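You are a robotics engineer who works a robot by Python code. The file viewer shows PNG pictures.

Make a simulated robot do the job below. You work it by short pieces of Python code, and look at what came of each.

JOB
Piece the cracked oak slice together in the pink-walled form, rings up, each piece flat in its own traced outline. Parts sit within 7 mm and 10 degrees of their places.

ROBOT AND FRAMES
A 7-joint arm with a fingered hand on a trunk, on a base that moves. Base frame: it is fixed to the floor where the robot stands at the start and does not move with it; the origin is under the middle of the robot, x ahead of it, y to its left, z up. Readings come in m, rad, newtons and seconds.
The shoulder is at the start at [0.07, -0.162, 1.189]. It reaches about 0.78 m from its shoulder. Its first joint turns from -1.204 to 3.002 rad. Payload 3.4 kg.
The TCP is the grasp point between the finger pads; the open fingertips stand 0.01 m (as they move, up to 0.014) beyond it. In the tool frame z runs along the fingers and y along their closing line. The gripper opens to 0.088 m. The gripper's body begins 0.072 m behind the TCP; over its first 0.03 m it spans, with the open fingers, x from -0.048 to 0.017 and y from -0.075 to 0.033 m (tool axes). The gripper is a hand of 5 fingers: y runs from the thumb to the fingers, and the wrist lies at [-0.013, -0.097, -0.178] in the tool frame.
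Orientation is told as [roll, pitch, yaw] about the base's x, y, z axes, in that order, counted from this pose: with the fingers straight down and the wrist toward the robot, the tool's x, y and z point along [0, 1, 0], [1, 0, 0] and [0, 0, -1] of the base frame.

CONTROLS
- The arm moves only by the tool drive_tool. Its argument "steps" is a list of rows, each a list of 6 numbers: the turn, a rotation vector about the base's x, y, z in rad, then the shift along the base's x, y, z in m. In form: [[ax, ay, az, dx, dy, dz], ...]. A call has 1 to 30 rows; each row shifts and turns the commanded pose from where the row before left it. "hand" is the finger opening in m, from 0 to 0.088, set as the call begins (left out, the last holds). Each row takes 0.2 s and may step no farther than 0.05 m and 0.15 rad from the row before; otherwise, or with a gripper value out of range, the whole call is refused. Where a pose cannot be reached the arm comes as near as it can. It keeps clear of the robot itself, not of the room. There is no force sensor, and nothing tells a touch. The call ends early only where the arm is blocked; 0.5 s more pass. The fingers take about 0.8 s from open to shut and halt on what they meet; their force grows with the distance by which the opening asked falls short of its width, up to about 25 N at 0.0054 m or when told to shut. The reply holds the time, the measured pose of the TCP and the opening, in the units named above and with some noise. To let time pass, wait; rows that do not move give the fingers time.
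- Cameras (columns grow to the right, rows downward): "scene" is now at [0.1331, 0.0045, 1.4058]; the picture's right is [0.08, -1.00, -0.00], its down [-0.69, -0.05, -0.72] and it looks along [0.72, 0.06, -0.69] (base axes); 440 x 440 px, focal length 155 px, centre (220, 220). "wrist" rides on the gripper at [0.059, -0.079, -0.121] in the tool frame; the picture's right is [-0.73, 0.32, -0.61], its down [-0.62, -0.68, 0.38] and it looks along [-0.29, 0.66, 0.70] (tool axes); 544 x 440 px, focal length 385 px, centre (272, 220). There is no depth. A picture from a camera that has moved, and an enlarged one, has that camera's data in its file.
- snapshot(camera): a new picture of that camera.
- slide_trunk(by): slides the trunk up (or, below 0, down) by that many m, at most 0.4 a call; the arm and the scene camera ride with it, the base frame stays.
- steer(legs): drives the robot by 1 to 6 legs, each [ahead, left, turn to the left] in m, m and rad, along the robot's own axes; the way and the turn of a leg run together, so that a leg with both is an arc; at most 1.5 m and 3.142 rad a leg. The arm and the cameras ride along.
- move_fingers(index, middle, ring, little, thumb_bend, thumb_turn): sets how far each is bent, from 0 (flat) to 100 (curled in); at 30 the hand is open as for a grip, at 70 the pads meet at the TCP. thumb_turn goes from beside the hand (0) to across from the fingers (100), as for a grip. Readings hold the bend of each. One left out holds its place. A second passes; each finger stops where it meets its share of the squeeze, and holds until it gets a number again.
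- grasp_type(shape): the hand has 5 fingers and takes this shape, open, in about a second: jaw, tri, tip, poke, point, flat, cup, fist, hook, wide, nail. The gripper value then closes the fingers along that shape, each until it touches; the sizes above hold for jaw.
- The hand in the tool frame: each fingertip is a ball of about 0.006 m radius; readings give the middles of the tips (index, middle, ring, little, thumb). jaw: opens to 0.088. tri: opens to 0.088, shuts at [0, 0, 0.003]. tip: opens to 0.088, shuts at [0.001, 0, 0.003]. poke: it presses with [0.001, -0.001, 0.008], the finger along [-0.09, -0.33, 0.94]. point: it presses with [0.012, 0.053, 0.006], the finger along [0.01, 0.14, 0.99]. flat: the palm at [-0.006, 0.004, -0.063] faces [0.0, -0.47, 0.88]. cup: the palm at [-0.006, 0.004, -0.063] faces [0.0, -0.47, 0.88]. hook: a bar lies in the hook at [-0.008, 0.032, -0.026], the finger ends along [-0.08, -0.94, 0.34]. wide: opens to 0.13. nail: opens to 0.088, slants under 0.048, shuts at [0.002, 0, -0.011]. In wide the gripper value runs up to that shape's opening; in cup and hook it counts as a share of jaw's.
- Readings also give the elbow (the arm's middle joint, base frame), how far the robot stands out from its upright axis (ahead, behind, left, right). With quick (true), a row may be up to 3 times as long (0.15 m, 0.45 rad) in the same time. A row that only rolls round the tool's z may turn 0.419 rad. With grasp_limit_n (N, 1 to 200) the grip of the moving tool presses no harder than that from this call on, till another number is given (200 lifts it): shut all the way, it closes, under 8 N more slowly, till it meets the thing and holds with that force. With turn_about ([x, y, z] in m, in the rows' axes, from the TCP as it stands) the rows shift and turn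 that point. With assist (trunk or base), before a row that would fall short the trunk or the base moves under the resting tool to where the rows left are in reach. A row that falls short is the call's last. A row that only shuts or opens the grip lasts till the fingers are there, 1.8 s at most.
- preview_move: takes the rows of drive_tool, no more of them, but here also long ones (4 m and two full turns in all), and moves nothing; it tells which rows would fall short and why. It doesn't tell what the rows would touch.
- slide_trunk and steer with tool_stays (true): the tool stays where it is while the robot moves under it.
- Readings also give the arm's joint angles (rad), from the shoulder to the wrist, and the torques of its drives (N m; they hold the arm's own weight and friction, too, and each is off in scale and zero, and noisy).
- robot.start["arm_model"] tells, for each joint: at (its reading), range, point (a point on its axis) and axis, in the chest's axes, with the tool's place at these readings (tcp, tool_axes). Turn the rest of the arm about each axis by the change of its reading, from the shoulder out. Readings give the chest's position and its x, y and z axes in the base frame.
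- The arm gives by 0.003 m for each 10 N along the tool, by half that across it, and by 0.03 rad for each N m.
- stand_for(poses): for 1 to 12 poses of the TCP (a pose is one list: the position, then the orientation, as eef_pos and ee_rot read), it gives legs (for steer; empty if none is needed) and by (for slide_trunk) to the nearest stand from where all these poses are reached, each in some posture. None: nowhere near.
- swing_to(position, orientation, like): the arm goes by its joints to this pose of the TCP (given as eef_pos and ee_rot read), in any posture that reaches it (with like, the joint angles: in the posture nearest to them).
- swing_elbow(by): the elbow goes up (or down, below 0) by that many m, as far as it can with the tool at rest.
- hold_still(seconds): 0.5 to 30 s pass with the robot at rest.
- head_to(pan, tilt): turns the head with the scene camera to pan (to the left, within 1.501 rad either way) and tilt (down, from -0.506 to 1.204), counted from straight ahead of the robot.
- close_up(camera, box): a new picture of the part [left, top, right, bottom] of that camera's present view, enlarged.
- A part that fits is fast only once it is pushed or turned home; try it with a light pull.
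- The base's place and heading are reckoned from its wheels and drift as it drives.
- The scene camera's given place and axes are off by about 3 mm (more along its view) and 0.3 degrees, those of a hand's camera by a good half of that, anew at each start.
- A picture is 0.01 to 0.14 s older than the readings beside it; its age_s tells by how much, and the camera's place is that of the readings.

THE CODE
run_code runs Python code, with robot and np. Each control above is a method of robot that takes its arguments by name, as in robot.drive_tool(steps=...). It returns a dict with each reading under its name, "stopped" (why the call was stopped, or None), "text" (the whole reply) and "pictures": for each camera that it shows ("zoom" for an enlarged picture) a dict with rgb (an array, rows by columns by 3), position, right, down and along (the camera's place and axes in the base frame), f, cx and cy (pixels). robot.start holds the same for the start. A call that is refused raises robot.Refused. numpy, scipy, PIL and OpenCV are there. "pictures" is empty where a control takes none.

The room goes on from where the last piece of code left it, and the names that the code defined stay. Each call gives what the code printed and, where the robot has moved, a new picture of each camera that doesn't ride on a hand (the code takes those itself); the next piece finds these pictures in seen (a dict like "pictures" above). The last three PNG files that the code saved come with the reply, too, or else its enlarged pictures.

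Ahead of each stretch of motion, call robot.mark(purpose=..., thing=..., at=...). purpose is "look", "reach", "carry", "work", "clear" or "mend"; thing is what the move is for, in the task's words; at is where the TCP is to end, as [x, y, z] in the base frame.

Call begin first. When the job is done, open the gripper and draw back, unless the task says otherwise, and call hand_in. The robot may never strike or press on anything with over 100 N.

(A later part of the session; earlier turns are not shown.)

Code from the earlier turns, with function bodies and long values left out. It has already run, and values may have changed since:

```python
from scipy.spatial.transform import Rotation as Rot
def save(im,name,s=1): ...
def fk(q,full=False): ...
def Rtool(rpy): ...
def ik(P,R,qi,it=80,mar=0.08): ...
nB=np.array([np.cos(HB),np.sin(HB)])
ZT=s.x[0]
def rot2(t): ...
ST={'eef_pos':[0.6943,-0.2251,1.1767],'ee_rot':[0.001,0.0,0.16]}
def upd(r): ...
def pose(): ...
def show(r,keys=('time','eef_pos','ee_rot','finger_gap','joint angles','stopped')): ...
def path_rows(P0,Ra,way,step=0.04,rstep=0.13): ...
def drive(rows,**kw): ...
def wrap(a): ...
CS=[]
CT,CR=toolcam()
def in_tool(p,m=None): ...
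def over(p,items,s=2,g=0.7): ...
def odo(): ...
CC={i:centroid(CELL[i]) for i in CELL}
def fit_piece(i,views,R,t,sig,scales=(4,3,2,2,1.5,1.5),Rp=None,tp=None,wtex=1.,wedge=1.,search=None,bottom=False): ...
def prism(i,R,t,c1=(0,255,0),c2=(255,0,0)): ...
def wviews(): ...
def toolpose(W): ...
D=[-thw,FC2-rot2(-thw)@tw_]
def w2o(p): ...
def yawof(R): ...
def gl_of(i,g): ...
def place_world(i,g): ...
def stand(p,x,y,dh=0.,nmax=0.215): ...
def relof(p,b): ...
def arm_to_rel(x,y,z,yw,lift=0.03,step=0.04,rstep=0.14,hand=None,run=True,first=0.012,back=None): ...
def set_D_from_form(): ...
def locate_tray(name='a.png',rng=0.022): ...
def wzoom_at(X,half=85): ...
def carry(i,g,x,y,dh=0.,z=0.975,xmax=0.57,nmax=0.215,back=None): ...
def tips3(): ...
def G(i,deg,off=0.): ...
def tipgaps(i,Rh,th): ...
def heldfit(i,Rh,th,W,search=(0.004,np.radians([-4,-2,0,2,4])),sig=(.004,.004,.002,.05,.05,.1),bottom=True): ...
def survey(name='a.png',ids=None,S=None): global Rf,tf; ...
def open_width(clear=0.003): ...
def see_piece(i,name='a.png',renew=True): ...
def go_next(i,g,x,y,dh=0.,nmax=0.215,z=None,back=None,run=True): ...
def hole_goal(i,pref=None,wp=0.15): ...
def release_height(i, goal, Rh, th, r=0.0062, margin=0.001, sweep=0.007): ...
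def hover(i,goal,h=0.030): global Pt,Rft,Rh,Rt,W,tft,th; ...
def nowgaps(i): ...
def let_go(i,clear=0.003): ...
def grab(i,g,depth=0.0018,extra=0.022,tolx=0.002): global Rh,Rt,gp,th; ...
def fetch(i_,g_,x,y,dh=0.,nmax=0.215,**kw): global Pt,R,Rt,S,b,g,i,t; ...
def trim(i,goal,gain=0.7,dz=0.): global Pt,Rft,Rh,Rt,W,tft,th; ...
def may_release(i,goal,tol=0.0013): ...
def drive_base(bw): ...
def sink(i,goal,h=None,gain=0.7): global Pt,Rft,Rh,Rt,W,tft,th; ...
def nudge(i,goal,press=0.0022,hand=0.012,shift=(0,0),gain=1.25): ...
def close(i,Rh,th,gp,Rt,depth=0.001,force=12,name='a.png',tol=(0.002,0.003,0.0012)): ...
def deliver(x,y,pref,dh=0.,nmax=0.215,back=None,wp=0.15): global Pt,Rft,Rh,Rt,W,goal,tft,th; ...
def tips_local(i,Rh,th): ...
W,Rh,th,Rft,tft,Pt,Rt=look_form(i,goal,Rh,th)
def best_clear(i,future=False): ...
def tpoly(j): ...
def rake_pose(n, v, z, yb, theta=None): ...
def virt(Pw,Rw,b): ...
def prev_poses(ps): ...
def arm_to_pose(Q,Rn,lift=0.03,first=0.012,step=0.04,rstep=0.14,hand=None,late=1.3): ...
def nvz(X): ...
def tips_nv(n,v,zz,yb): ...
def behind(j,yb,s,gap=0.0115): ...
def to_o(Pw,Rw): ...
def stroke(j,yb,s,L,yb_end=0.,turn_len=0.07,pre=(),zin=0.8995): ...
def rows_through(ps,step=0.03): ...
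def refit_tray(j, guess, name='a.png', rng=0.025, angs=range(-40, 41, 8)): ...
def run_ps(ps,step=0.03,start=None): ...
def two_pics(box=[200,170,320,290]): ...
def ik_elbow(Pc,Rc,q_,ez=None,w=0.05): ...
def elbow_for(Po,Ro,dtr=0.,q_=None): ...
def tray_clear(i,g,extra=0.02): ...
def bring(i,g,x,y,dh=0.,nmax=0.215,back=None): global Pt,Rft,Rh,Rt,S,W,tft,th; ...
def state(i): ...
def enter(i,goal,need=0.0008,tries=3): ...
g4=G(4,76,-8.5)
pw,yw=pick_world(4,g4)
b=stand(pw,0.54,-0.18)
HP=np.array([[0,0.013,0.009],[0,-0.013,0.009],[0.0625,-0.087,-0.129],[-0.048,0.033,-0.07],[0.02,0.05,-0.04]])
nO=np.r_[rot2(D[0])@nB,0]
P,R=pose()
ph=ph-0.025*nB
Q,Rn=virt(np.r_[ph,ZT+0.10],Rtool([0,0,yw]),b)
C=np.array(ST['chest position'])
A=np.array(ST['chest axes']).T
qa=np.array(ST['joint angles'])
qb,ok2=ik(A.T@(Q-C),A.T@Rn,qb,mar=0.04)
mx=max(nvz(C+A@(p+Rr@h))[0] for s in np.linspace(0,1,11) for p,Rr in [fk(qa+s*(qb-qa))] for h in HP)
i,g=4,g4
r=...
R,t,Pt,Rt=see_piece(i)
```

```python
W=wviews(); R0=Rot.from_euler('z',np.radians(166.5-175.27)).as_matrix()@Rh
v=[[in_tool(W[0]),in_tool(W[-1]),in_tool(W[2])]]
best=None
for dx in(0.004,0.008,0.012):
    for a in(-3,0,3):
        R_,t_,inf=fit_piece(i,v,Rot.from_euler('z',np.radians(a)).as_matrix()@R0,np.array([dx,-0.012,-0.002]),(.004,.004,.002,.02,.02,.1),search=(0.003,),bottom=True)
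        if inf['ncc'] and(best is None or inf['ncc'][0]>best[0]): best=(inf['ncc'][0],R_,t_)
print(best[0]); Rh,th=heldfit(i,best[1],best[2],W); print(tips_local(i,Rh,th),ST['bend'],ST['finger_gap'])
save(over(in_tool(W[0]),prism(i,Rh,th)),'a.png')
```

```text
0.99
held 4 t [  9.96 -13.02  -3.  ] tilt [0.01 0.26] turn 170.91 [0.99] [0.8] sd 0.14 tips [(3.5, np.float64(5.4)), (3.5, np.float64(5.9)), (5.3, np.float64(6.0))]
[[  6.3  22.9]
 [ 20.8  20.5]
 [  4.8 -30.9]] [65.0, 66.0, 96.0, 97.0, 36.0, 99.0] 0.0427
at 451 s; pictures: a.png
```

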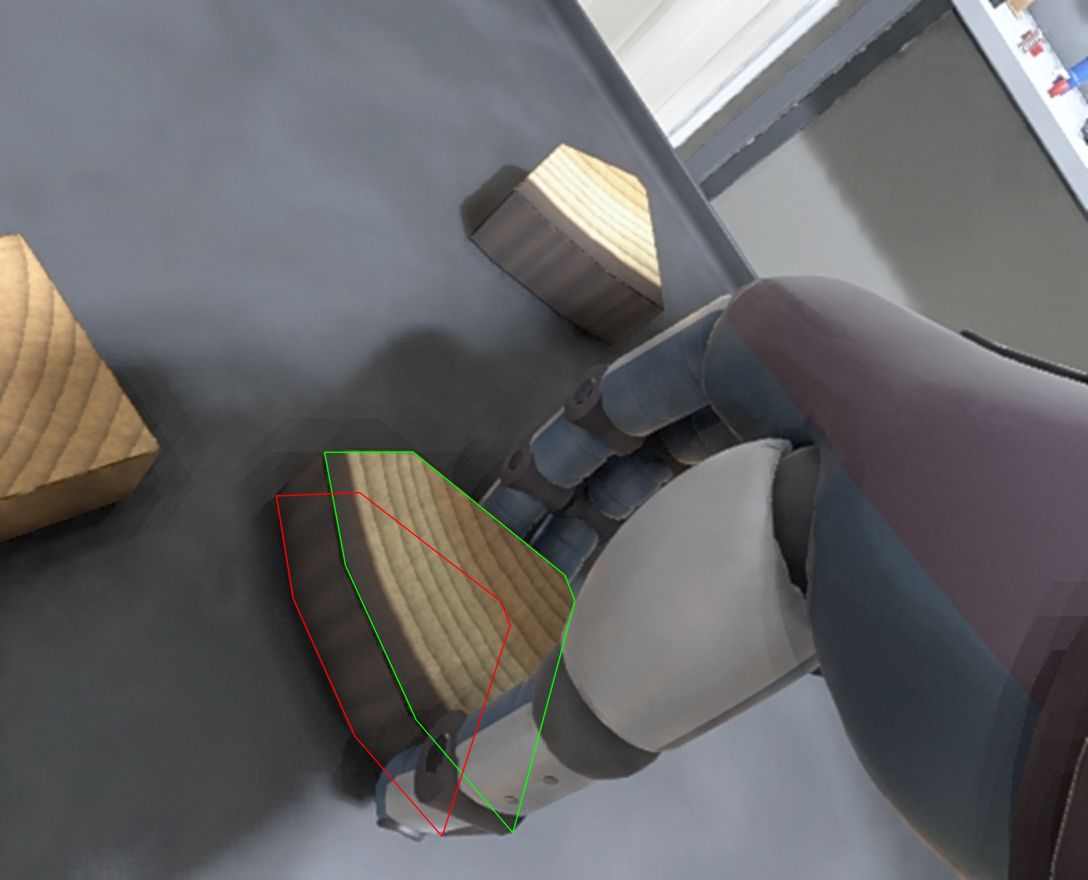

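```python
robot.mark(purpose='mend',thing='oak piece 4',at=[*map(float,pose()[0]+pose()[1]@[0,-0.013,0])])
Pt,Rt=pose(); gl=gl_of(i,g); gp=Rh@gl+th; e=gp-[0,-0.0008,-0.0028]; e[2]=0; da=np.radians(170.91-166.0); print(np.round(gp*1e3,1))
d=Rt@e; Rw,tw=Rt@Rh,Pt+Rt@th
r=drive([[0,0,float(-da/2),float(d[0]/2),float(d[1]/2),0]]*2,hand=0.066); show(r); print(tips3())
W=wzoom_at(np.array(r['eef_pos']),105); Pt,Rt=toolpose(W)
Rh,th=heldfit(i,Rt.T@Rw,Rt.T@(tw-Pt),W,search=(0.008,np.radians([-9,-6,-3,0,3,6,9])))
gp=Rh@gl+th; print('grip point in tool',np.round(gp*1e3,2)); save(over(in_tool(W[-1]),prism(i,Rh,th)),'a.png')
```

```text
[  1.6 -14.7  -3. ]
{'time': 451.9, 'eef_pos': [0.8702, -0.2427, 0.8864], 'ee_rot': [0.001, 0.002, -0.922], 'finger_gap': 0.0717, 'joint angles': [1.841, 0.291, -2.485, 1.583, 1.431, -1.26, 2.557], 'stopped': None}
[[0.0076, 0.0373, 0.0036], [-0.0066, 0.0371, 0.004], [0.0005, -0.0495, 0.0007]]
weak fit [0.04] wider search
held 4 t [ 2.03 -3.93  0.03] tilt [-6.27 -0.58] turn 133.99 [0.05] [0.66] sd 0.56 tips [(16.2, np.float64(4.6)), (14.4, np.float64(3.4)), (27.6, np.float64(0.0))]
Traceback (most recent call last):
  File "code196", line 6, in <module>
    Rh,th=heldfit(i,Rt.T@Rw,Rt.T@(tw-Pt),W,search=(0.008,np.radians([-9,-6,-3,0,3,6,9])))
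          ~~~~~~~^^^^^^^^^^^^^^^^^^^^^^^^^^^^^^^^^^^^^^^^^^^^^^^^^^^^^^^^^^^^^^^^^^^^^^^^
  File "code78", line 19, in heldfit
    save(over(v[0][1],prism(i,R,t)),'lost.png'); raise RuntimeError('lost the piece')
                                                 ^^^^^^^^^^^^^^^^^^^^^^^^^^^^^^^^^^^^
RuntimeError: lost the piece
at 452 s; pictures: scene, lost.png
```

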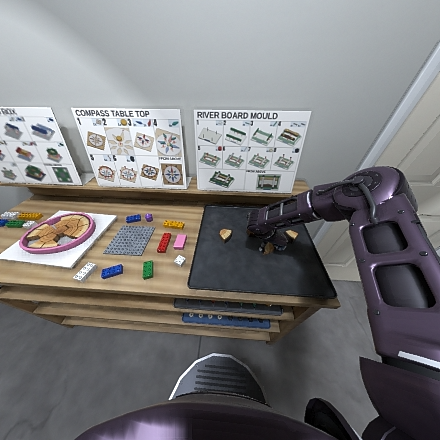

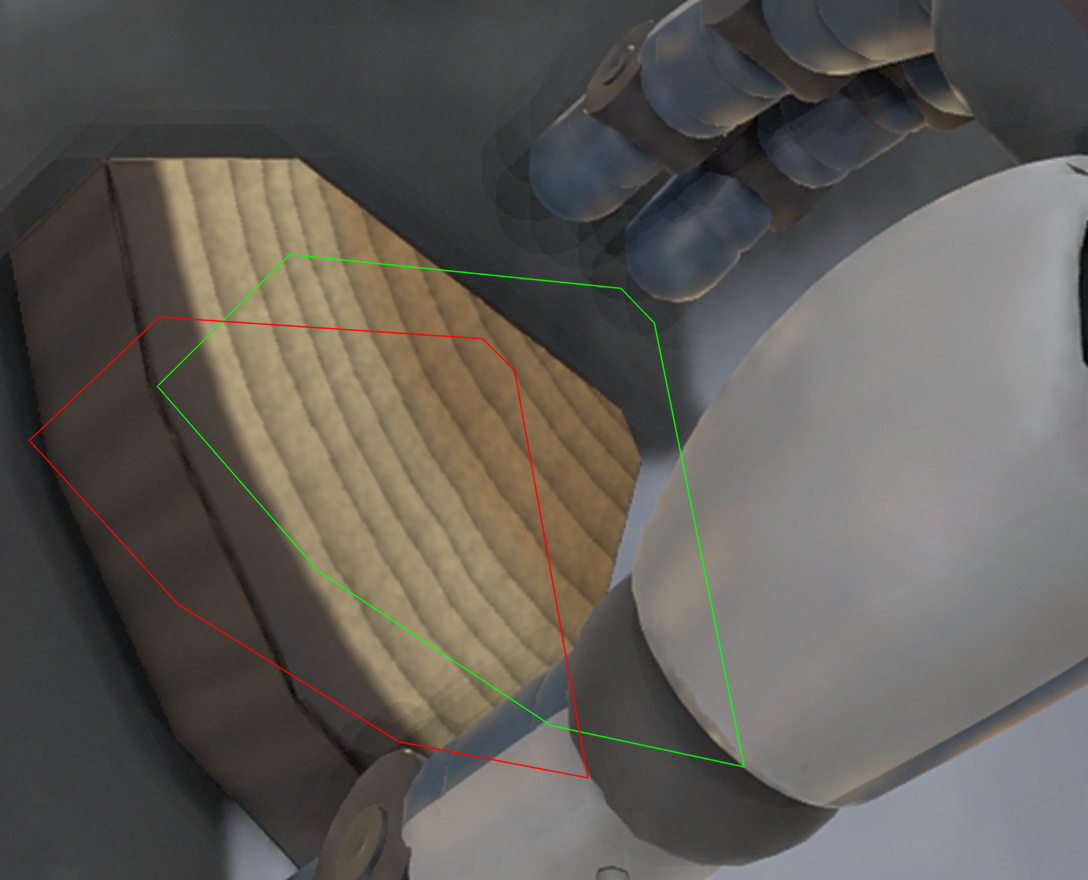

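```python
import inspect
print(Rh, th)
print({k:(v if k!='pictures' and k!='text' else None) for k,v in ST.items()})
s=robot.snapshot(camera='wrist'); 
from PIL import Image
Image.fromarray(s['pictures']['wrist']['rgb']).resize((1088,880)).save('w.png')
print(s['text'])
```

```text
[[-0.9874  0.158   0.0002]
 [ 0.158   0.9874  0.0045]
 [ 0.0005  0.0045 -1.    ]] [ 0.01  -0.013 -0.003]
{'eef_pos': [0.8702, -0.2427, 0.8864], 'ee_rot': [0.001, 0.002, -0.922], 'stopped': None, 'time': 451.9, 'finger_gap': 0.0717, 'shape': 'tri', 'bend': [41.0, 42.0, 96.0, 96.0, 33.0, 98.0], 'fingertips': [[0.0076, 0.0373, 0.0036], [-0.0066, 0.0371, 0.004], [-0.0203, -0.0055, -0.0471], [-0.0311, -0.007, -0.0526], [0.0005, -0.0495, 0.0007]], 'joint angles': [1.841, 0.291, -2.485, 1.583, 1.431, -1.26, 2.557], 'joint torques': [13.64, -1.35, 3.6, -1.54, -0.26, -0.42, 0.07], 'elbow': [0.7345, -0.3488, 1.2474], 'trunk travel left (down, up)': [-0.673, 0.267], 'robot x, y, heading': [0.3111, -0.2507, 0.344], 'stands out': [0.578, 0.261, 0.261, 0.308], 'chest position': [0.3115, -0.2562, 1.1874], 'chest axes': [[0.9409, 0.3386, -0.0011], [-0.3386, 0.9409, 0.0012], [0.0015, -0.0008, 1.0]], 'head pan, tilt': [0.075, 0.759], "joints allow a turn about the tool's z of": [0.698, -1.745], 'stopped in row 12': 'the arm was blocked; the commanded pose is now the measured one', 'out of reach, approached as far as the arm can': 'row 1'}
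taken
at 452 s; pictures: w.png
```

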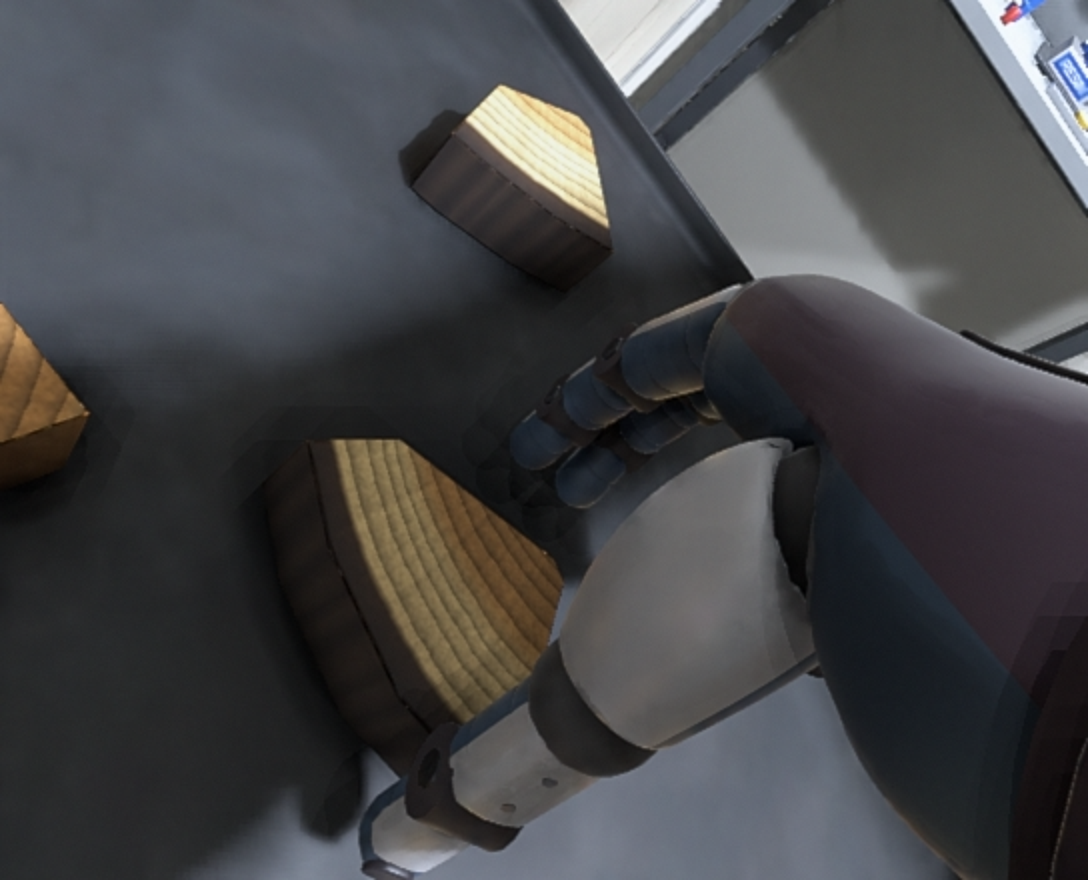

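```python
W=wviews()
r=heldfit(4,Rh,th,W)
print(r if not isinstance(r,tuple) else [x if np.size(x)<20 else '..' for x in r])
Image.fromarray(s['pictures']['wrist']['rgb']).resize((272,220)).save('w.png')
```

```text
held 4 t [ 13.01 -11.63  -2.32] tilt [-0.09  0.15] turn 169.44 [0.99] [0.86] sd 0.11 tips [(28.6, np.float64(5.8)), (28.3, np.float64(6.2)), (12.9, np.float64(3.1))]
[array([[-0.9831,  0.1832, -0.0015],
       [ 0.1832,  0.9831,  0.0026],
       [ 0.002 ,  0.0023, -1.    ]]), array([ 0.013 , -0.0116, -0.0023])]
at 452 s; pictures: w.png
```

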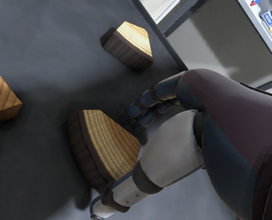

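```python
Rh,th=r
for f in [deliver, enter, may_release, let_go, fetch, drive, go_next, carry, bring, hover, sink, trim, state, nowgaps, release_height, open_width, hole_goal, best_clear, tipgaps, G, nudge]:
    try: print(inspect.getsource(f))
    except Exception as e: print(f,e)
print(g); print(Rh@gl_of(4,g)+th)
Image.fromarray(s['pictures']['wrist']['rgb']).resize((272,220)).save('w.png')
```

```text
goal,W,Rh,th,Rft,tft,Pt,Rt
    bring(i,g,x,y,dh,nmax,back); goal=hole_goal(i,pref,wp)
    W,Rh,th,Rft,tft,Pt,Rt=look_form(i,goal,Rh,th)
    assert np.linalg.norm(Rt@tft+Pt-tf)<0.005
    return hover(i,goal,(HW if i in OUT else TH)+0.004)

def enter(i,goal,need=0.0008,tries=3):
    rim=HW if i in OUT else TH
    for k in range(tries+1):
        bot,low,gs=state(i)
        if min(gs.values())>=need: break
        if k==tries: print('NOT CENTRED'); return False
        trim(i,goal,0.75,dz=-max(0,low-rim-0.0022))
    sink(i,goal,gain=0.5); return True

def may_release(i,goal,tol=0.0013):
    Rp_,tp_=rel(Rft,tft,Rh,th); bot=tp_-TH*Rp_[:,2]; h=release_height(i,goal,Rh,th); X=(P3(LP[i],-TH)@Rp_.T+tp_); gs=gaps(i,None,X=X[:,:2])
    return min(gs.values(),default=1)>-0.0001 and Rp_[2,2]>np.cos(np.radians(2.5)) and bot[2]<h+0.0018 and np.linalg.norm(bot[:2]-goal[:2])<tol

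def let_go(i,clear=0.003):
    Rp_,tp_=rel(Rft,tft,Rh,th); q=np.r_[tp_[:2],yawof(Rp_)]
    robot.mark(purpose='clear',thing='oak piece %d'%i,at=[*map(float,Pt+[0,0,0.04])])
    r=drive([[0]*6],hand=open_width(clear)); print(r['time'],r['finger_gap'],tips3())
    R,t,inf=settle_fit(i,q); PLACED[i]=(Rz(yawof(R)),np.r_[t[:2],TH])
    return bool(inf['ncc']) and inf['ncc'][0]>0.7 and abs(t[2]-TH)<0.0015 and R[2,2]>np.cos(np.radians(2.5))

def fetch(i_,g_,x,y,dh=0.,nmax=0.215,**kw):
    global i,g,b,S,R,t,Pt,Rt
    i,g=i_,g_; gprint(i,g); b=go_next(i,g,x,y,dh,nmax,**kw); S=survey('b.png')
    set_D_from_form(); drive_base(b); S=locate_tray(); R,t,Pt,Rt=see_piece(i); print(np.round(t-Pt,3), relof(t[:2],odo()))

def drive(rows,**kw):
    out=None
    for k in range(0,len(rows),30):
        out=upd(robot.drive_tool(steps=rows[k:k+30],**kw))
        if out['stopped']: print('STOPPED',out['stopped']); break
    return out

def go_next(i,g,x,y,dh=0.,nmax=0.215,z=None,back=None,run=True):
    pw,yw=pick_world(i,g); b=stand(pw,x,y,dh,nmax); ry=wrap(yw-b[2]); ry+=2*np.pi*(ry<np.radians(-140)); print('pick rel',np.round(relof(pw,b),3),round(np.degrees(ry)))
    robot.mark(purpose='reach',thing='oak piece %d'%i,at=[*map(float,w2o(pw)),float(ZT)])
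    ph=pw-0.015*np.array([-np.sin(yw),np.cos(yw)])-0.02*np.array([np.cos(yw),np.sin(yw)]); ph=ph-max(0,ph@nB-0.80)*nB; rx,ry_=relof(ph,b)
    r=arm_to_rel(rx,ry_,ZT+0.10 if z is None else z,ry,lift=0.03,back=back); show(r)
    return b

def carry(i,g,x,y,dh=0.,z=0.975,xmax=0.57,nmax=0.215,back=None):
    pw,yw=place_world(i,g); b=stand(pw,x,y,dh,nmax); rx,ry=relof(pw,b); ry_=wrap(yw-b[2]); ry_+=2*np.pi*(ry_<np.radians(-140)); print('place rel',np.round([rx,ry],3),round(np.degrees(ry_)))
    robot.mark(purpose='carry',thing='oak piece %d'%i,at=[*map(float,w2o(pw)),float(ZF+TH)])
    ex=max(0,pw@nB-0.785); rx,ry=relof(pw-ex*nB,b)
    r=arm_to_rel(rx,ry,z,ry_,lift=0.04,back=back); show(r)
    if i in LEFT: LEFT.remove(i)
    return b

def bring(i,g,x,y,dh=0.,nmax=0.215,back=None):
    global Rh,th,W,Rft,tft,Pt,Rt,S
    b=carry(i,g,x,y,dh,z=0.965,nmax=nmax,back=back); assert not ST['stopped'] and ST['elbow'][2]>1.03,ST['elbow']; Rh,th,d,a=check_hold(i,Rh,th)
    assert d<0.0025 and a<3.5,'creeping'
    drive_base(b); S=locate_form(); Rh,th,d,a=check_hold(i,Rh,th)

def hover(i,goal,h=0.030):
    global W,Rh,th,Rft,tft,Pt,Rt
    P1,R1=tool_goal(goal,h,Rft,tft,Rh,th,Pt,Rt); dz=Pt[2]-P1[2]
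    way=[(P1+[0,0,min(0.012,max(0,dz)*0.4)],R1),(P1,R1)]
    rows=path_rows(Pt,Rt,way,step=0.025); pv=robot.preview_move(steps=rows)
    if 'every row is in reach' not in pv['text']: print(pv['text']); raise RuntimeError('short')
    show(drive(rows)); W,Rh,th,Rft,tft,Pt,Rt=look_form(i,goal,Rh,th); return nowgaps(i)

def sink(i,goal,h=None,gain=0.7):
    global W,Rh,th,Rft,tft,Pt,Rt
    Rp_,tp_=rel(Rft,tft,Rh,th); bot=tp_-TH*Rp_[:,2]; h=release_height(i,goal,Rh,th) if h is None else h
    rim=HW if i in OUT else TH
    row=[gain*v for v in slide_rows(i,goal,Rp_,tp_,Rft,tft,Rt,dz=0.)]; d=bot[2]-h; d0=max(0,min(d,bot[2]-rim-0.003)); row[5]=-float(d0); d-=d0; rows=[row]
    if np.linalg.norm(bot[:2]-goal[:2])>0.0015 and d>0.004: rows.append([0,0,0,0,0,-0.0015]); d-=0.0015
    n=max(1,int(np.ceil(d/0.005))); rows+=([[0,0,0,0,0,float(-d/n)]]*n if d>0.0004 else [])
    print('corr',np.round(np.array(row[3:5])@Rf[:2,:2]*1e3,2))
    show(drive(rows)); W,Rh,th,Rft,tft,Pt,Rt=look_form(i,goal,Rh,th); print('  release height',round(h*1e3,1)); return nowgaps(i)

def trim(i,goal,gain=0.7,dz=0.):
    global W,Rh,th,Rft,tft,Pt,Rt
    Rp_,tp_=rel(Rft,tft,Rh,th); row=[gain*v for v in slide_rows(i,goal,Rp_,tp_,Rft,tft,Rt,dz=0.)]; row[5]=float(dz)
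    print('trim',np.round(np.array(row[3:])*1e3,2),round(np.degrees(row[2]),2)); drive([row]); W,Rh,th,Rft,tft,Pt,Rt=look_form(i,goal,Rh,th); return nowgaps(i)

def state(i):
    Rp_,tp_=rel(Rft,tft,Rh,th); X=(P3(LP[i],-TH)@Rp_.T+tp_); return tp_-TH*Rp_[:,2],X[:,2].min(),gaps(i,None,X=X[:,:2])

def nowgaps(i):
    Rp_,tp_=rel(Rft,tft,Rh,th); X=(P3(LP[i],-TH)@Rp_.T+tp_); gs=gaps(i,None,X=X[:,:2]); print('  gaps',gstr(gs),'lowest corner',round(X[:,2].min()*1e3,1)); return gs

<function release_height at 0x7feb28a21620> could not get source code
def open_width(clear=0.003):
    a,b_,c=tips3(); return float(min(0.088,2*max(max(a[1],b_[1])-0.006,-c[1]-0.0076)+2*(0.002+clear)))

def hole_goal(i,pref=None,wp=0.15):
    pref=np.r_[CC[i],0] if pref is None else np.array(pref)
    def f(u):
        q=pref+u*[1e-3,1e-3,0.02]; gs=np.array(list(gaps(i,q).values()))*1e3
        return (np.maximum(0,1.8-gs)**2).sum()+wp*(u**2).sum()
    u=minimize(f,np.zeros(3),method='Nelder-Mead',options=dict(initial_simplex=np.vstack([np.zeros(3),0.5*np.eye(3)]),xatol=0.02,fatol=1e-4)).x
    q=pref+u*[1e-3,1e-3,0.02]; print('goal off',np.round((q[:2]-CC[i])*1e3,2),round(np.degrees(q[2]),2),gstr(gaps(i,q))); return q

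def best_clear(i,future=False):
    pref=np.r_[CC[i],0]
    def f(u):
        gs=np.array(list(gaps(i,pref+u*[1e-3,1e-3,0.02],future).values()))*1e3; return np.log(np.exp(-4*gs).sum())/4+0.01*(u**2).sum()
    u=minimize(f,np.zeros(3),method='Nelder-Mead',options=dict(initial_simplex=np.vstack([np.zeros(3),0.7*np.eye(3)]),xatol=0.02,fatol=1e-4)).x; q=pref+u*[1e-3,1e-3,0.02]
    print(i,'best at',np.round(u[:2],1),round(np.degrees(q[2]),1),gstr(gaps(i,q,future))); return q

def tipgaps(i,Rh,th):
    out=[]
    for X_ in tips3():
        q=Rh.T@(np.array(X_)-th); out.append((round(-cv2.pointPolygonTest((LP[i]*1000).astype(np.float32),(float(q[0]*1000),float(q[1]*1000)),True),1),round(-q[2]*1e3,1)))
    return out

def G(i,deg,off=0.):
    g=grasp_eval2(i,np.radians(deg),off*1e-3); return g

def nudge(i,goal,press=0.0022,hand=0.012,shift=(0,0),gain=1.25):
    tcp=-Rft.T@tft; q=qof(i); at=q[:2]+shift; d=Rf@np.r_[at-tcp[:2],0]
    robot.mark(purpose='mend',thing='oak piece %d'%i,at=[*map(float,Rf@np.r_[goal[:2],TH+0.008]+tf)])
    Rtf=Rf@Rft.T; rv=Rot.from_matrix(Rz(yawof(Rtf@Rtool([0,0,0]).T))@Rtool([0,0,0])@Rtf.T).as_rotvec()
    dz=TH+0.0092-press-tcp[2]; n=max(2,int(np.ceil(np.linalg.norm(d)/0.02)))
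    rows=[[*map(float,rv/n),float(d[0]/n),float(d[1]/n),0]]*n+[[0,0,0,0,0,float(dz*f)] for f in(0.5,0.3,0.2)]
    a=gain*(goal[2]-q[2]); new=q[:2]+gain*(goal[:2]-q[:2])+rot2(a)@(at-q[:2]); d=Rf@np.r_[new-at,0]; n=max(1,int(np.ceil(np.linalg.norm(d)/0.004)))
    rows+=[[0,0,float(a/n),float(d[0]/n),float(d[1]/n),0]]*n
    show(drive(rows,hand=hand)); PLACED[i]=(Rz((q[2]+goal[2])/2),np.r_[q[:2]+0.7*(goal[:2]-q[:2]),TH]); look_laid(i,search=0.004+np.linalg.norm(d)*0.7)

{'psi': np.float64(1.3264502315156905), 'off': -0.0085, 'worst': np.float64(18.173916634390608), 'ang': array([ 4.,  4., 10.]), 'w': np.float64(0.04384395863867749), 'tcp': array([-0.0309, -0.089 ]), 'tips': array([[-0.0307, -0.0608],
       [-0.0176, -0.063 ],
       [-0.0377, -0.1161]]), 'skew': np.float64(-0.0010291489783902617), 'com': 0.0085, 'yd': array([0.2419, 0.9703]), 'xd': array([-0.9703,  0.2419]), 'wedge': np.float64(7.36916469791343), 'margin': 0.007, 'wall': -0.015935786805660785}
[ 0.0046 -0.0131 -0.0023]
at 452 s; pictures: w.png
```

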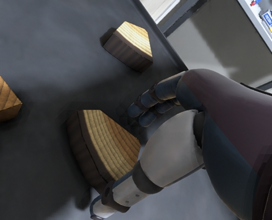

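```python
Pt,Rt=toolpose(W)
R=Rt@Rh; t=Rt@th+Pt
gl=gl_of(4,g); tgt=R@gl+t+[0,0,-0.0028]+np.r_[rot2(yawof(R))@g['yd']*0.0008,0]; Rg=Rtool([0,0,yawof(R)+g['psi']])
rv=Rot.from_matrix(Rg@Rt.T).as_rotvec(); d=tgt-Pt
print(np.round(d*1e3,1),np.round(np.degrees(rv),2))
robot.mark(purpose='mend',thing='oak piece 4',at=[*map(float,tgt)])
r=drive([[0,0,float(rv[2]),*map(float,d)]]); print(r['time'],r['finger_gap'],r['bend'],tips3())
r=drive([[0]*6],hand=0.058); print(r['time'],r['finger_gap'],r['bend'],tips3())
W=wzoom_at(tgt,105); Pt,Rt=toolpose(W)
Rh,th=heldfit(4,Rt.T@R,Rt.T@(t-Pt),W); gp=Rh@gl+th; print(gp)
save(over(in_tool(W[-1]),prism(4,Rh,th)),'a.png')
```

```text
[-10.8   7.5  -0.4] [-0.   -0.08 73.05]
Traceback (most recent call last):
  File "code200", line 7, in <module>
    r=drive([[0,0,float(rv[2]),*map(float,d)]]); print(r['time'],r['finger_gap'],r['bend'],tips3())
  File "code20", line 19, in drive
    out=upd(robot.drive_tool(steps=rows[k:k+30],**kw))
            ~~~~~~~~~~~~~~~~^^^^^^^^^^^^^^^^^^^^^^^^^
Refused: row 1 steps farther than a row can; nothing moved
at 452 s; pictures: scene
```

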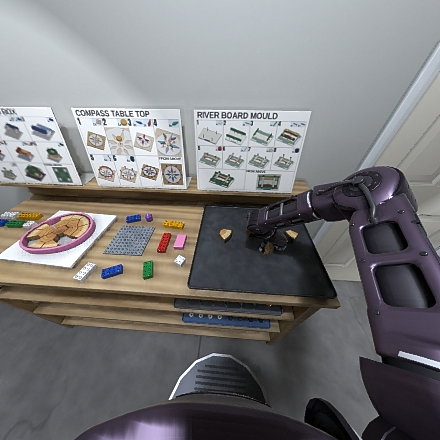

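```python
print(Pt,Rt,Rtool(ST['ee_rot']),Rh,th,yawof(R),g['psi'],gl,sep='\n')
Image.fromarray(s['pictures']['wrist']['rgb']).resize((272,220)).save('w.png')
```

```text
[ 0.8694 -0.2421  0.8863]
[[ 0.2506  0.9681 -0.0014]
 [ 0.9681 -0.2505  0.0055]
 [ 0.005  -0.0027 -1.    ]]
[[-0.4015  0.9159 -0.0037]
 [ 0.9159  0.4015  0.0057]
 [ 0.0067 -0.0011 -1.    ]]
[[-0.9831  0.1832 -0.0015]
 [ 0.1832  0.9831  0.0026]
 [ 0.002   0.0023 -1.    ]]
[ 0.013  -0.0116 -0.0023]
-1.6398147723292131
1.3264502315156905
[ 0.008 -0.003  0.   ]
at 452 s; pictures: w.png
```

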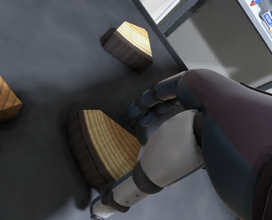

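```python
print(R0)
R0=np.array([[0,1,0],[1,0,0],[0,0,-1.]])
print(CT,CR)
Image.fromarray(s['pictures']['wrist']['rgb']).resize((272,220)).save('w.png')
```

```text
[[-0.9723  0.2335 -0.0047]
 [ 0.2335  0.9724 -0.0005]
 [ 0.0045 -0.0016 -1.    ]]
[ 0.059 -0.079 -0.121] [[-0.7257 -0.6236 -0.2907]
 [ 0.322  -0.6812  0.6575]
 [-0.608   0.3836  0.6951]]
at 452 s; pictures: w.png
```

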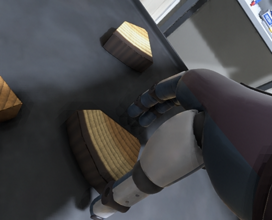

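```python
import types,dis,builtins
CS[:]=[c for c in CS if np.linalg.norm(c[0]-CT)<0.01]
def gnames(code):
    out={x.argval for x in dis.get_instructions(code) if x.opname=='LOAD_GLOBAL'}
    for c in code.co_consts:
        if isinstance(c,types.CodeType): out|=gnames(c)
    return out
use={}
for k_,v_ in list(globals().items()):
    if isinstance(v_,types.FunctionType) and v_.__globals__ is globals():
        for n_ in gnames(v_.__code__):
            if n_ in globals() and not isinstance(globals()[n_],(types.FunctionType,types.ModuleType,type)): use.setdefault(n_,[]).append(k_)
for n_ in sorted(use): print(n_,type(globals()[n_]).__name__,use[n_][:6])
Pt,Rt=toolpose(W)
R=Rt@Rh; t=Rt@th+Pt
gl=gl_of(4,g); tgt=R@gl+t+[0,0,-0.0028]+np.r_[rot2(yawof(R))@g['yd']*0.0008,0]; Rg=Rtool([0,0,yawof(R)+g['psi']])
rv=Rot.from_matrix(Rg@Rt.T).as_rotvec(); d=tgt-Pt
print(np.round(d*1e3,1),np.round(np.degrees(rv),2),t)
Image.fromarray(s['pictures']['wrist']['rgb']).resize((272,220)).save('w.png')
```

```text
ASG dict ['res2', 'cellpolys']
AX ndarray ['fk']
BETA float64 ['flip_path']
BM ndarray ['tpoly', 'tips_nv', 'behind', 'tray_clear']
CC dict ['perr', 'outward', 'gl_of', 'survey', 'grasp_eval2', 'gplot']
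CELL dict ['outward', 'look_form', 'survey', 'nearv', 'grasp_eval2', 'gplot']
CR ndarray ['in_tool', 'camtool']
CS list ['camsample', 'toolcam']
CT ndarray ['in_tool', 'camtool']
Cs ndarray ['reh']
D list ['w2o', 'o2w', 'set_D_from_form', 'drive_base', 'tray_o', 'locate_tray']
DN ndarray ['fit_form']
DR dict ['addview', 'bundle', 'apply_bundle']
DX ndarray ['fit_form']
EDG dict ['dbl_samples']
FLAT list ['locate_tray', 'see_piece', 'refit_tray']
FP dict ['wallpoly', 'all_grasps']
FW tuple ['place_world', 'set_D_from_form', 'form_o']
GR dict ['all_grasps', 'pick_grasp']
GX ndarray ['warp', 'fit_piece']
GY ndarray ['warp', 'fit_piece']
HB float ['stand', 'locate_tray', 'locate_form', 'rake_pose']
HK ndarray ['tips_nv', 'run_ps']
HW float ['fit_form', 'look_form', 'find_wall', 'locate_form', 'release_height', 'sink']
LEFT list ['locate_tray', 'carry', 'tray_clear']
LOFF ndarray ['fit_form']
LOGB list ['drive_base']
LP dict ['ncc_search', 'fit_piece', 'refine_poly', 'upgrade', 'held', 'prism']
LPn dict ['f18']
MS ndarray ['addview', 'bundle', 'sbox', 'scene_tiles']
MS0 ndarray ['addview']
MW ndarray ['addview', 'bundle', 'in_tool', 'wzoom_at']
NB dict ['gaps']
ND dict ['res2']
NN dict ['dbl_samples', 'cellpolys', 'nearv']
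O list ['resid']
OBS list ['addview', 'bundle']
OUT list ['wallpoly', 'outward', 'gaps', 'sink', 'deliver', 'enter']
PC list ['addview']
PLACED dict ['look_form', 'survey', 'ppoly', 'home_and_release', 'gaps', 'release_height']
PO ndarray ['to_tray']
PRE ndarray ['arm_to_rel', 'arm_to_pose']
PT ndarray ['fk']
Pt ndarray ['home_and_release', 'hover', 'settle_fit', 'let_go', 'grab', 'fetch']
QR ndarray ['ik', 'follow']
R ndarray ['grab']
R0 ndarray ['Rtool']
RNG ndarray ['ik_elbow']
Rf ndarray ['look_form', 'survey', 'set_D_from_form', 'locate_form', 'wform', 'slide_rows']
Rft ndarray ['home_and_release', 'hover', 'nowgaps', 'sink', 'settle_fit', 'let_go']
Rh ndarray ['bring', 'home_and_release', 'hover', 'nowgaps', 'sink', 'let_go']
Rt ndarray ['home_and_release', 'hover', 'sink', 'settle_fit', 'grab', 'deliver']
S1 dict ['tri_o', 'fp']
S2 dict ['tri_o']
ST dict ['upd', 'pose', 'wshot', 'odo', 'wviews', 'chest']
Sp list ['f18']
TA0 ndarray ['fk']
TC dict ['res2', 'to_tray', 'addview', 'bundle', 'apply_bundle']
TC0 dict ['addview']
TCP0 ndarray ['fk']
TEX dict ['ncc_search', 'fit_piece', 'refine_poly', 'upgrade', 'see_piece']
TH float ['fit_piece', 'held', 'prism', 'perr', 'tool_goal', 'survey']
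THALF float ['lmask', 'fit_piece', 'refine_poly']
THETA float64 ['rake_pose']
TIPM ndarray ['rake_pose']
TOK dict ['ncc_search', 'fit_piece']
TP dict ['res2', 'addview', 'apply_bundle']
TRAY dict ['pick_world', 'tray_o', 'locate_tray', 'tpoly', 'behind', 'refit_tray']
TRES float ['lmask', 'ncc_search', 'fit_piece', 'refine_poly']
V list ['resid']
VIEWS dict ['addview', 'bundle']
W list ['settle_fit', 'look_laid']
WALL ndarray ['wallclear']
WI ndarray ['cellpolys', 'outward', 'look_form', 'locate_form', 'gplot', 'gaps']
WN ndarray ['fit_form', 'find_wall']
WO ndarray ['locate_form', 'gplot']
WX ndarray ['fit_form', 'find_wall']
XI float ['grasp_eval', 'grasp_eval2']
XM float ['grasp_eval', 'grasp_eval2']
XT float ['grasp_eval', 'grasp_eval2']
Z1 dict ['T2']
Z2 dict ['T2']
ZF float ['fp', 'survey', 'form_o', 'carry', 'standing']
ZT float64 ['addview', 'bundle', 'tray_o', 'locate_tray', 'go_next', 'refit_tray']
ZT0 float64 ['addview']
a_ ndarray ['standing']
b ndarray ['fetch']
e_ ndarray ['standing']
fc ndarray ['res2']
g dict ['fetch', 'deliver']
goal ndarray ['deliver']
gp ndarray ['grab']
i int ['fetch', 'deliver']
keys list ['unpack']
nB ndarray ['stand', 'drive_base', 'locate_tray', 'locate_form', 'carry', 'go_next']
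os_ list ['f18']
ow list ['f18']
q0 ndarray ['fk']
qs ndarray ['yawrange']
robot Robot ['zoom', 'drive', 'wshot', 'sbox', 'wviews', 'prev_rel']
t ndarray ['grab', 'fetch']
tB ndarray ['line_x', 'locate_tray', 'locate_form', 'nv_at', 'rake_pose', 'nvz']
tf ndarray ['look_form', 'survey', 'set_D_from_form', 'locate_form', 'wform', 'settle_fit']
tft ndarray ['home_and_release', 'hover', 'nowgaps', 'sink', 'settle_fit', 'let_go']
th ndarray ['bring', 'home_and_release', 'hover', 'nowgaps', 'sink', 'let_go']
up_ ndarray ['standing']
vw dict ['f18']
[-3.8 12.5 -0.4] [-0.18  0.   -3.44] [ 0.8727 -0.2249  0.8886]
at 452 s; pictures: w.png
```

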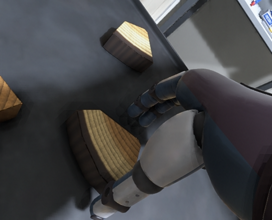

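```python
robot.mark(purpose='mend',thing='oak piece 4',at=[*map(float,tgt)])
r=drive([[0,0,float(rv[2]),*map(float,d)]]); print(r['time'],r['finger_gap'],r['bend'],tips3())
r=drive([[0]*6],hand=0.058); print(r['time'],r['finger_gap'],r['bend'],tips3())
W=wzoom_at(tgt,105); Pt,Rt=toolpose(W)
Rh,th=heldfit(4,Rt.T@R,Rt.T@(t-Pt),W); gp=Rh@gl+th; print(gp)
save(over(in_tool(W[-1]),prism(4,Rh,th)),'a.png')
```

```text
452.7 0.0682 [40.0, 40.0, 95.0, 96.0, 39.0, 98.0] [[0.0075, 0.0395, 0.0047], [-0.0072, 0.0397, 0.0045], [0.0001, -0.0396, 0.0029]]
453.9 0.06 [44.0, 43.0, 95.0, 96.0, 42.0, 99.0] [[0.0079, 0.0343, 0.0035], [-0.0074, 0.0356, 0.0031], [-0.0002, -0.0356, 0.0033]]
held 4 t [ 9.26 -0.42 -3.23] tilt [ 0.02 -0.07] turn 165.99 [0.99] [0.88] sd 0.12 tips [(14.3, np.float64(6.8)), (14.5, np.float64(6.4)), (12.0, np.float64(6.5))]
[ 0.0008 -0.0014 -0.0032]
at 454 s; pictures: scene, a.png
```

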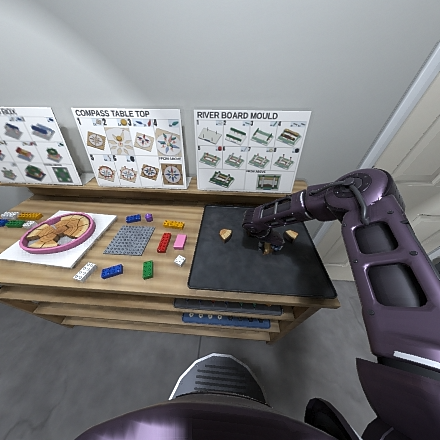

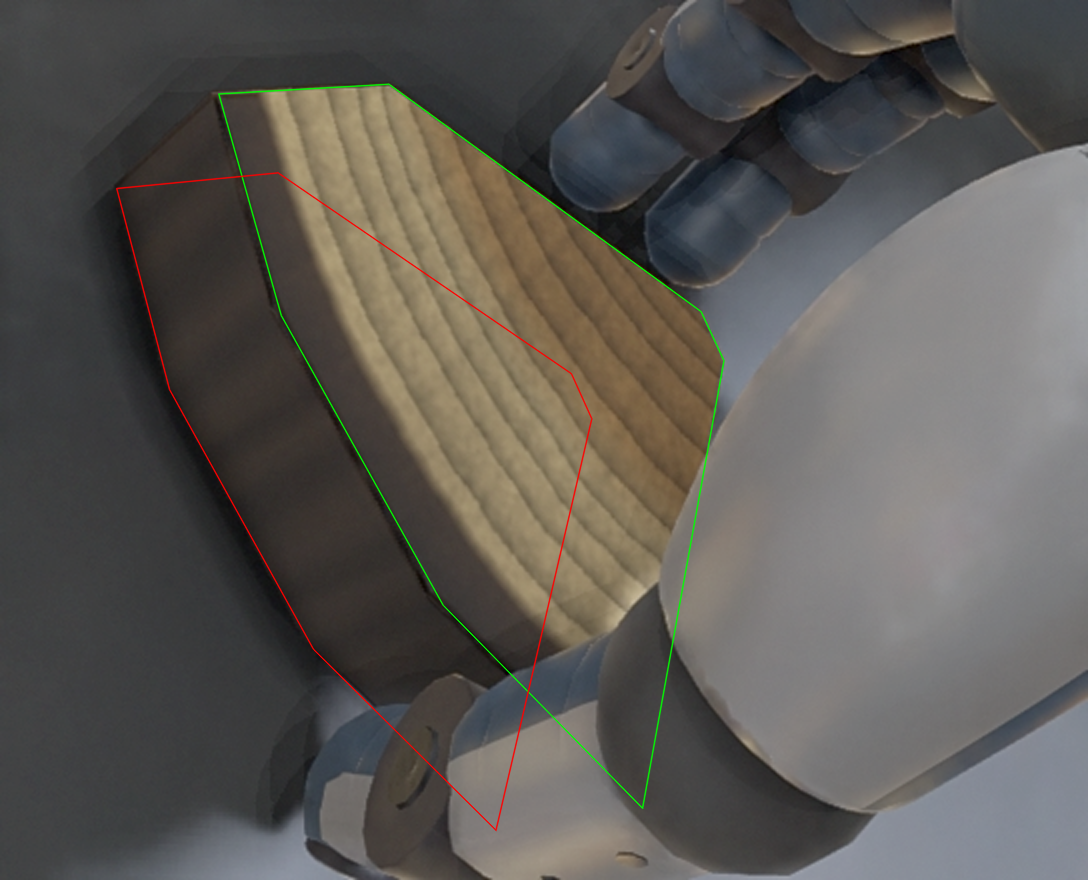

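```python
i=4
robot.mark(purpose='reach',thing='oak piece 4',at=[*map(float,Pt)])
Rh,th=close(i,Rh,th,gp,Rt,depth=0.0028,force=12,tol=(0.002,0.003,0.001))
print(Rh@gl+th)
pw,yw=place_world(i,g); b_=stand(pw,0.50,-0.06,0,0.215); print(relof(pw,b_),np.degrees(wrap(yw-b_[2])), b_)
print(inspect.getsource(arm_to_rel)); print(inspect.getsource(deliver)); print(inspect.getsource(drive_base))
q4=best_clear(4); q4f=best_clear(4,True)
```

```text
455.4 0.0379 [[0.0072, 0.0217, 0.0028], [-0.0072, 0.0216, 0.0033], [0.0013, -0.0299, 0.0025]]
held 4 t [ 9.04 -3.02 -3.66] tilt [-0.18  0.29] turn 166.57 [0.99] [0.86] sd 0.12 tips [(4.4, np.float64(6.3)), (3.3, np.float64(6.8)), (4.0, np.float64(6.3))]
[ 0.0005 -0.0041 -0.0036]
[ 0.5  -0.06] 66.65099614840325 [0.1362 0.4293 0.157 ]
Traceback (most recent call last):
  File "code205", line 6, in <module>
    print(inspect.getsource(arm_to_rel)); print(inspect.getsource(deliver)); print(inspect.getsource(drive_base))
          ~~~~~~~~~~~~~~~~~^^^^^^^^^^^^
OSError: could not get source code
at 455 s; pictures: scene, a.png
```

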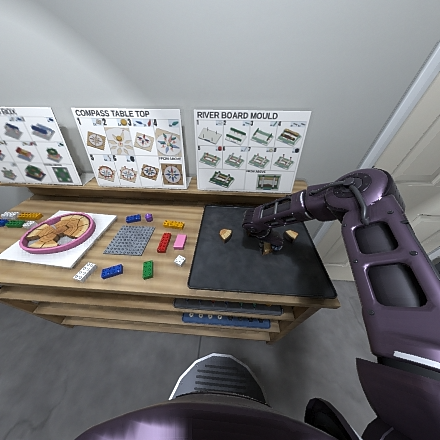

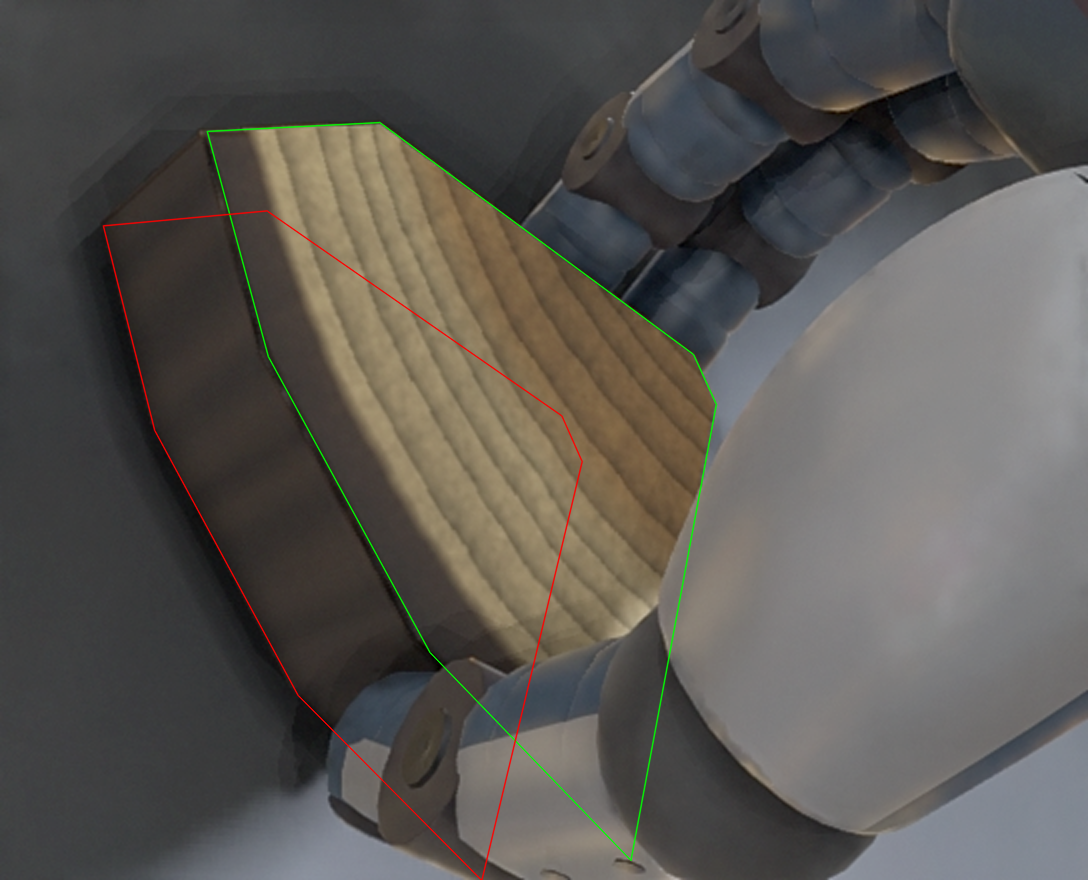

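```python
q4=best_clear(4); q4f=best_clear(4,True)
gs=deliver(0.50,-0.06,q4)
save(over(in_tool(W[-1]),prism(4,Rh,th)),'a.png')
```

```text
4 best at [-0.1 -0.1] 0.0 {0: 3.0, 7: 1.4, 9: 1.4, 'wall': 1.4}
4 best at [-0.1 -0.1] 0.0 {0: 3.0, 2: 2.1, 7: 1.4, 9: 1.4, 'wall': 1.4}
place rel [ 0.5  -0.06] 67
{'time': 460.1, 'eef_pos': [0.8012, -0.1436, 0.9654], 'ee_rot': [0.007, -0.002, 1.509], 'finger_gap': 0.0364, 'joint angles': [1.784, 0.726, -2.026, 1.782, 1.845, -0.6, -0.274], 'stopped': None}
held 4 t [ 8.73 -3.45 -3.17] tilt [-0.42  0.26] turn 166.75 [0.98] [0.83] sd 0.14 tips [(2.5, np.float64(6.1)), (4.0, np.float64(6.2)), (4.1, np.float64(5.2))]
  shifted 0.7 mm 0.3 deg 0.0364 [[0.007, 0.0194, 0.003], [-0.0069, 0.0218, 0.0033], [0.0006, -0.0305, 0.002]]
legs [[-0.004, 0.7, 0.011]] landed off [ 0.    -0.017  0.012] None t 463.8
form: shift [ 1.1 -0.7 -0. ] 0.26 {'lines': (193, 0.07), 'wall': (495, 0.09), 'bad': 191}
base n,v [0.195 0.39 ] heading 0.4
held 4 t [ 8.53 -3.69 -3.4 ] tilt [-0.59  0.41] turn 166.01 [0.98] [0.83] sd 0.13 tips [(2.7, np.float64(6.2)), (4.0, np.float64(6.4)), (4.4, np.float64(4.9))]
  shifted 0.4 mm 0.8 deg 0.0366 [[0.007, 0.0194, 0.003], [-0.0069, 0.0218, 0.0033], [0.0, -0.031, 0.0014]]
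goal off [-0.06 -0.09] 0.0 {0: 3.0, 7: 1.4, 9: 1.4, 'wall': 1.4}
held 4 t [ 8.54 -3.71 -3.45] tilt [-0.66  0.42] turn 165.95 [0.98] [0.83] sd 0.12 tips [(2.8, np.float64(6.3)), (4.1, np.float64(6.4)), (4.4, np.float64(5.0))]
   tight [ 8.52 -3.67 -3.38] [ -0.59   0.4  166.  ] [0.98]
  form: lines (50, 0.04) wall (264, 0.09) fused shift at tcp [-0.12 -0.1   0.05] laid {10: ([0.0, 0.1], 0.96), 9: ([-0.0, -0.0], 0.72), 11: ([-0.0, -0.0], 0.97), 15: ([-0.0, 0.1], 0.99), 13: ([-0.0, -0.0], 1.0), 6: ([0.1, -0.0], 0.47), 8: ([0.0, 0.1], 1.0)}
  form vs readings [-0.44  0.87  0.23]
piece 4 bottom off (mm) [ -6.35 -12.71] height 66.14 tilt [-0.05  0.98] turn 0.13
{'time': 465.2, 'eef_pos': [0.5608, 0.527, 0.9269], 'ee_rot': [-0.009, -0.012, 1.528], 'finger_gap': 0.0366, 'joint angles': [1.698, 0.668, -2.044, 1.726, 1.765, -0.522, -0.248], 'stopped': None}
held 4 t [ 8.58 -3.82 -3.61] tilt [-0.63  0.49] turn 165.95 [0.97] [0.82] sd 0.13 tips [(2.9, np.float64(6.4)), (4.2, np.float64(6.5)), (4.3, np.float64(5.1))]
   tight [ 8.52 -3.69 -3.42] [ -0.51   0.4  166.01] [0.97]
  form: lines (84, 0.04) wall (298, 0.1) fused shift at tcp [-0.04 -0.09 -0.02] laid {10: ([-0.0, 0.1], 0.96), 9: ([-0.0, -0.0], 0.8), 11: ([-0.0, 0.0], 0.97), 15: ([-0.0, 0.1], 1.0), 13: ([-0.0, 0.0], 1.0), 6: ([0.1, -0.1], 0.35), 8: ([0.0, 0.1], 1.0)}
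  form vs readings [-0.02  0.81 -0.62]
piece 4 bottom off (mm) [ 0.53 -1.01] height 28.96 tilt [ 0.13 -0.04] turn 0.15
  gaps {0: 3.3, 7: 0.7, 9: 2.6, 'wall': 0.7} lowest corner 28.9
at 465 s; pictures: scene, a.png
```

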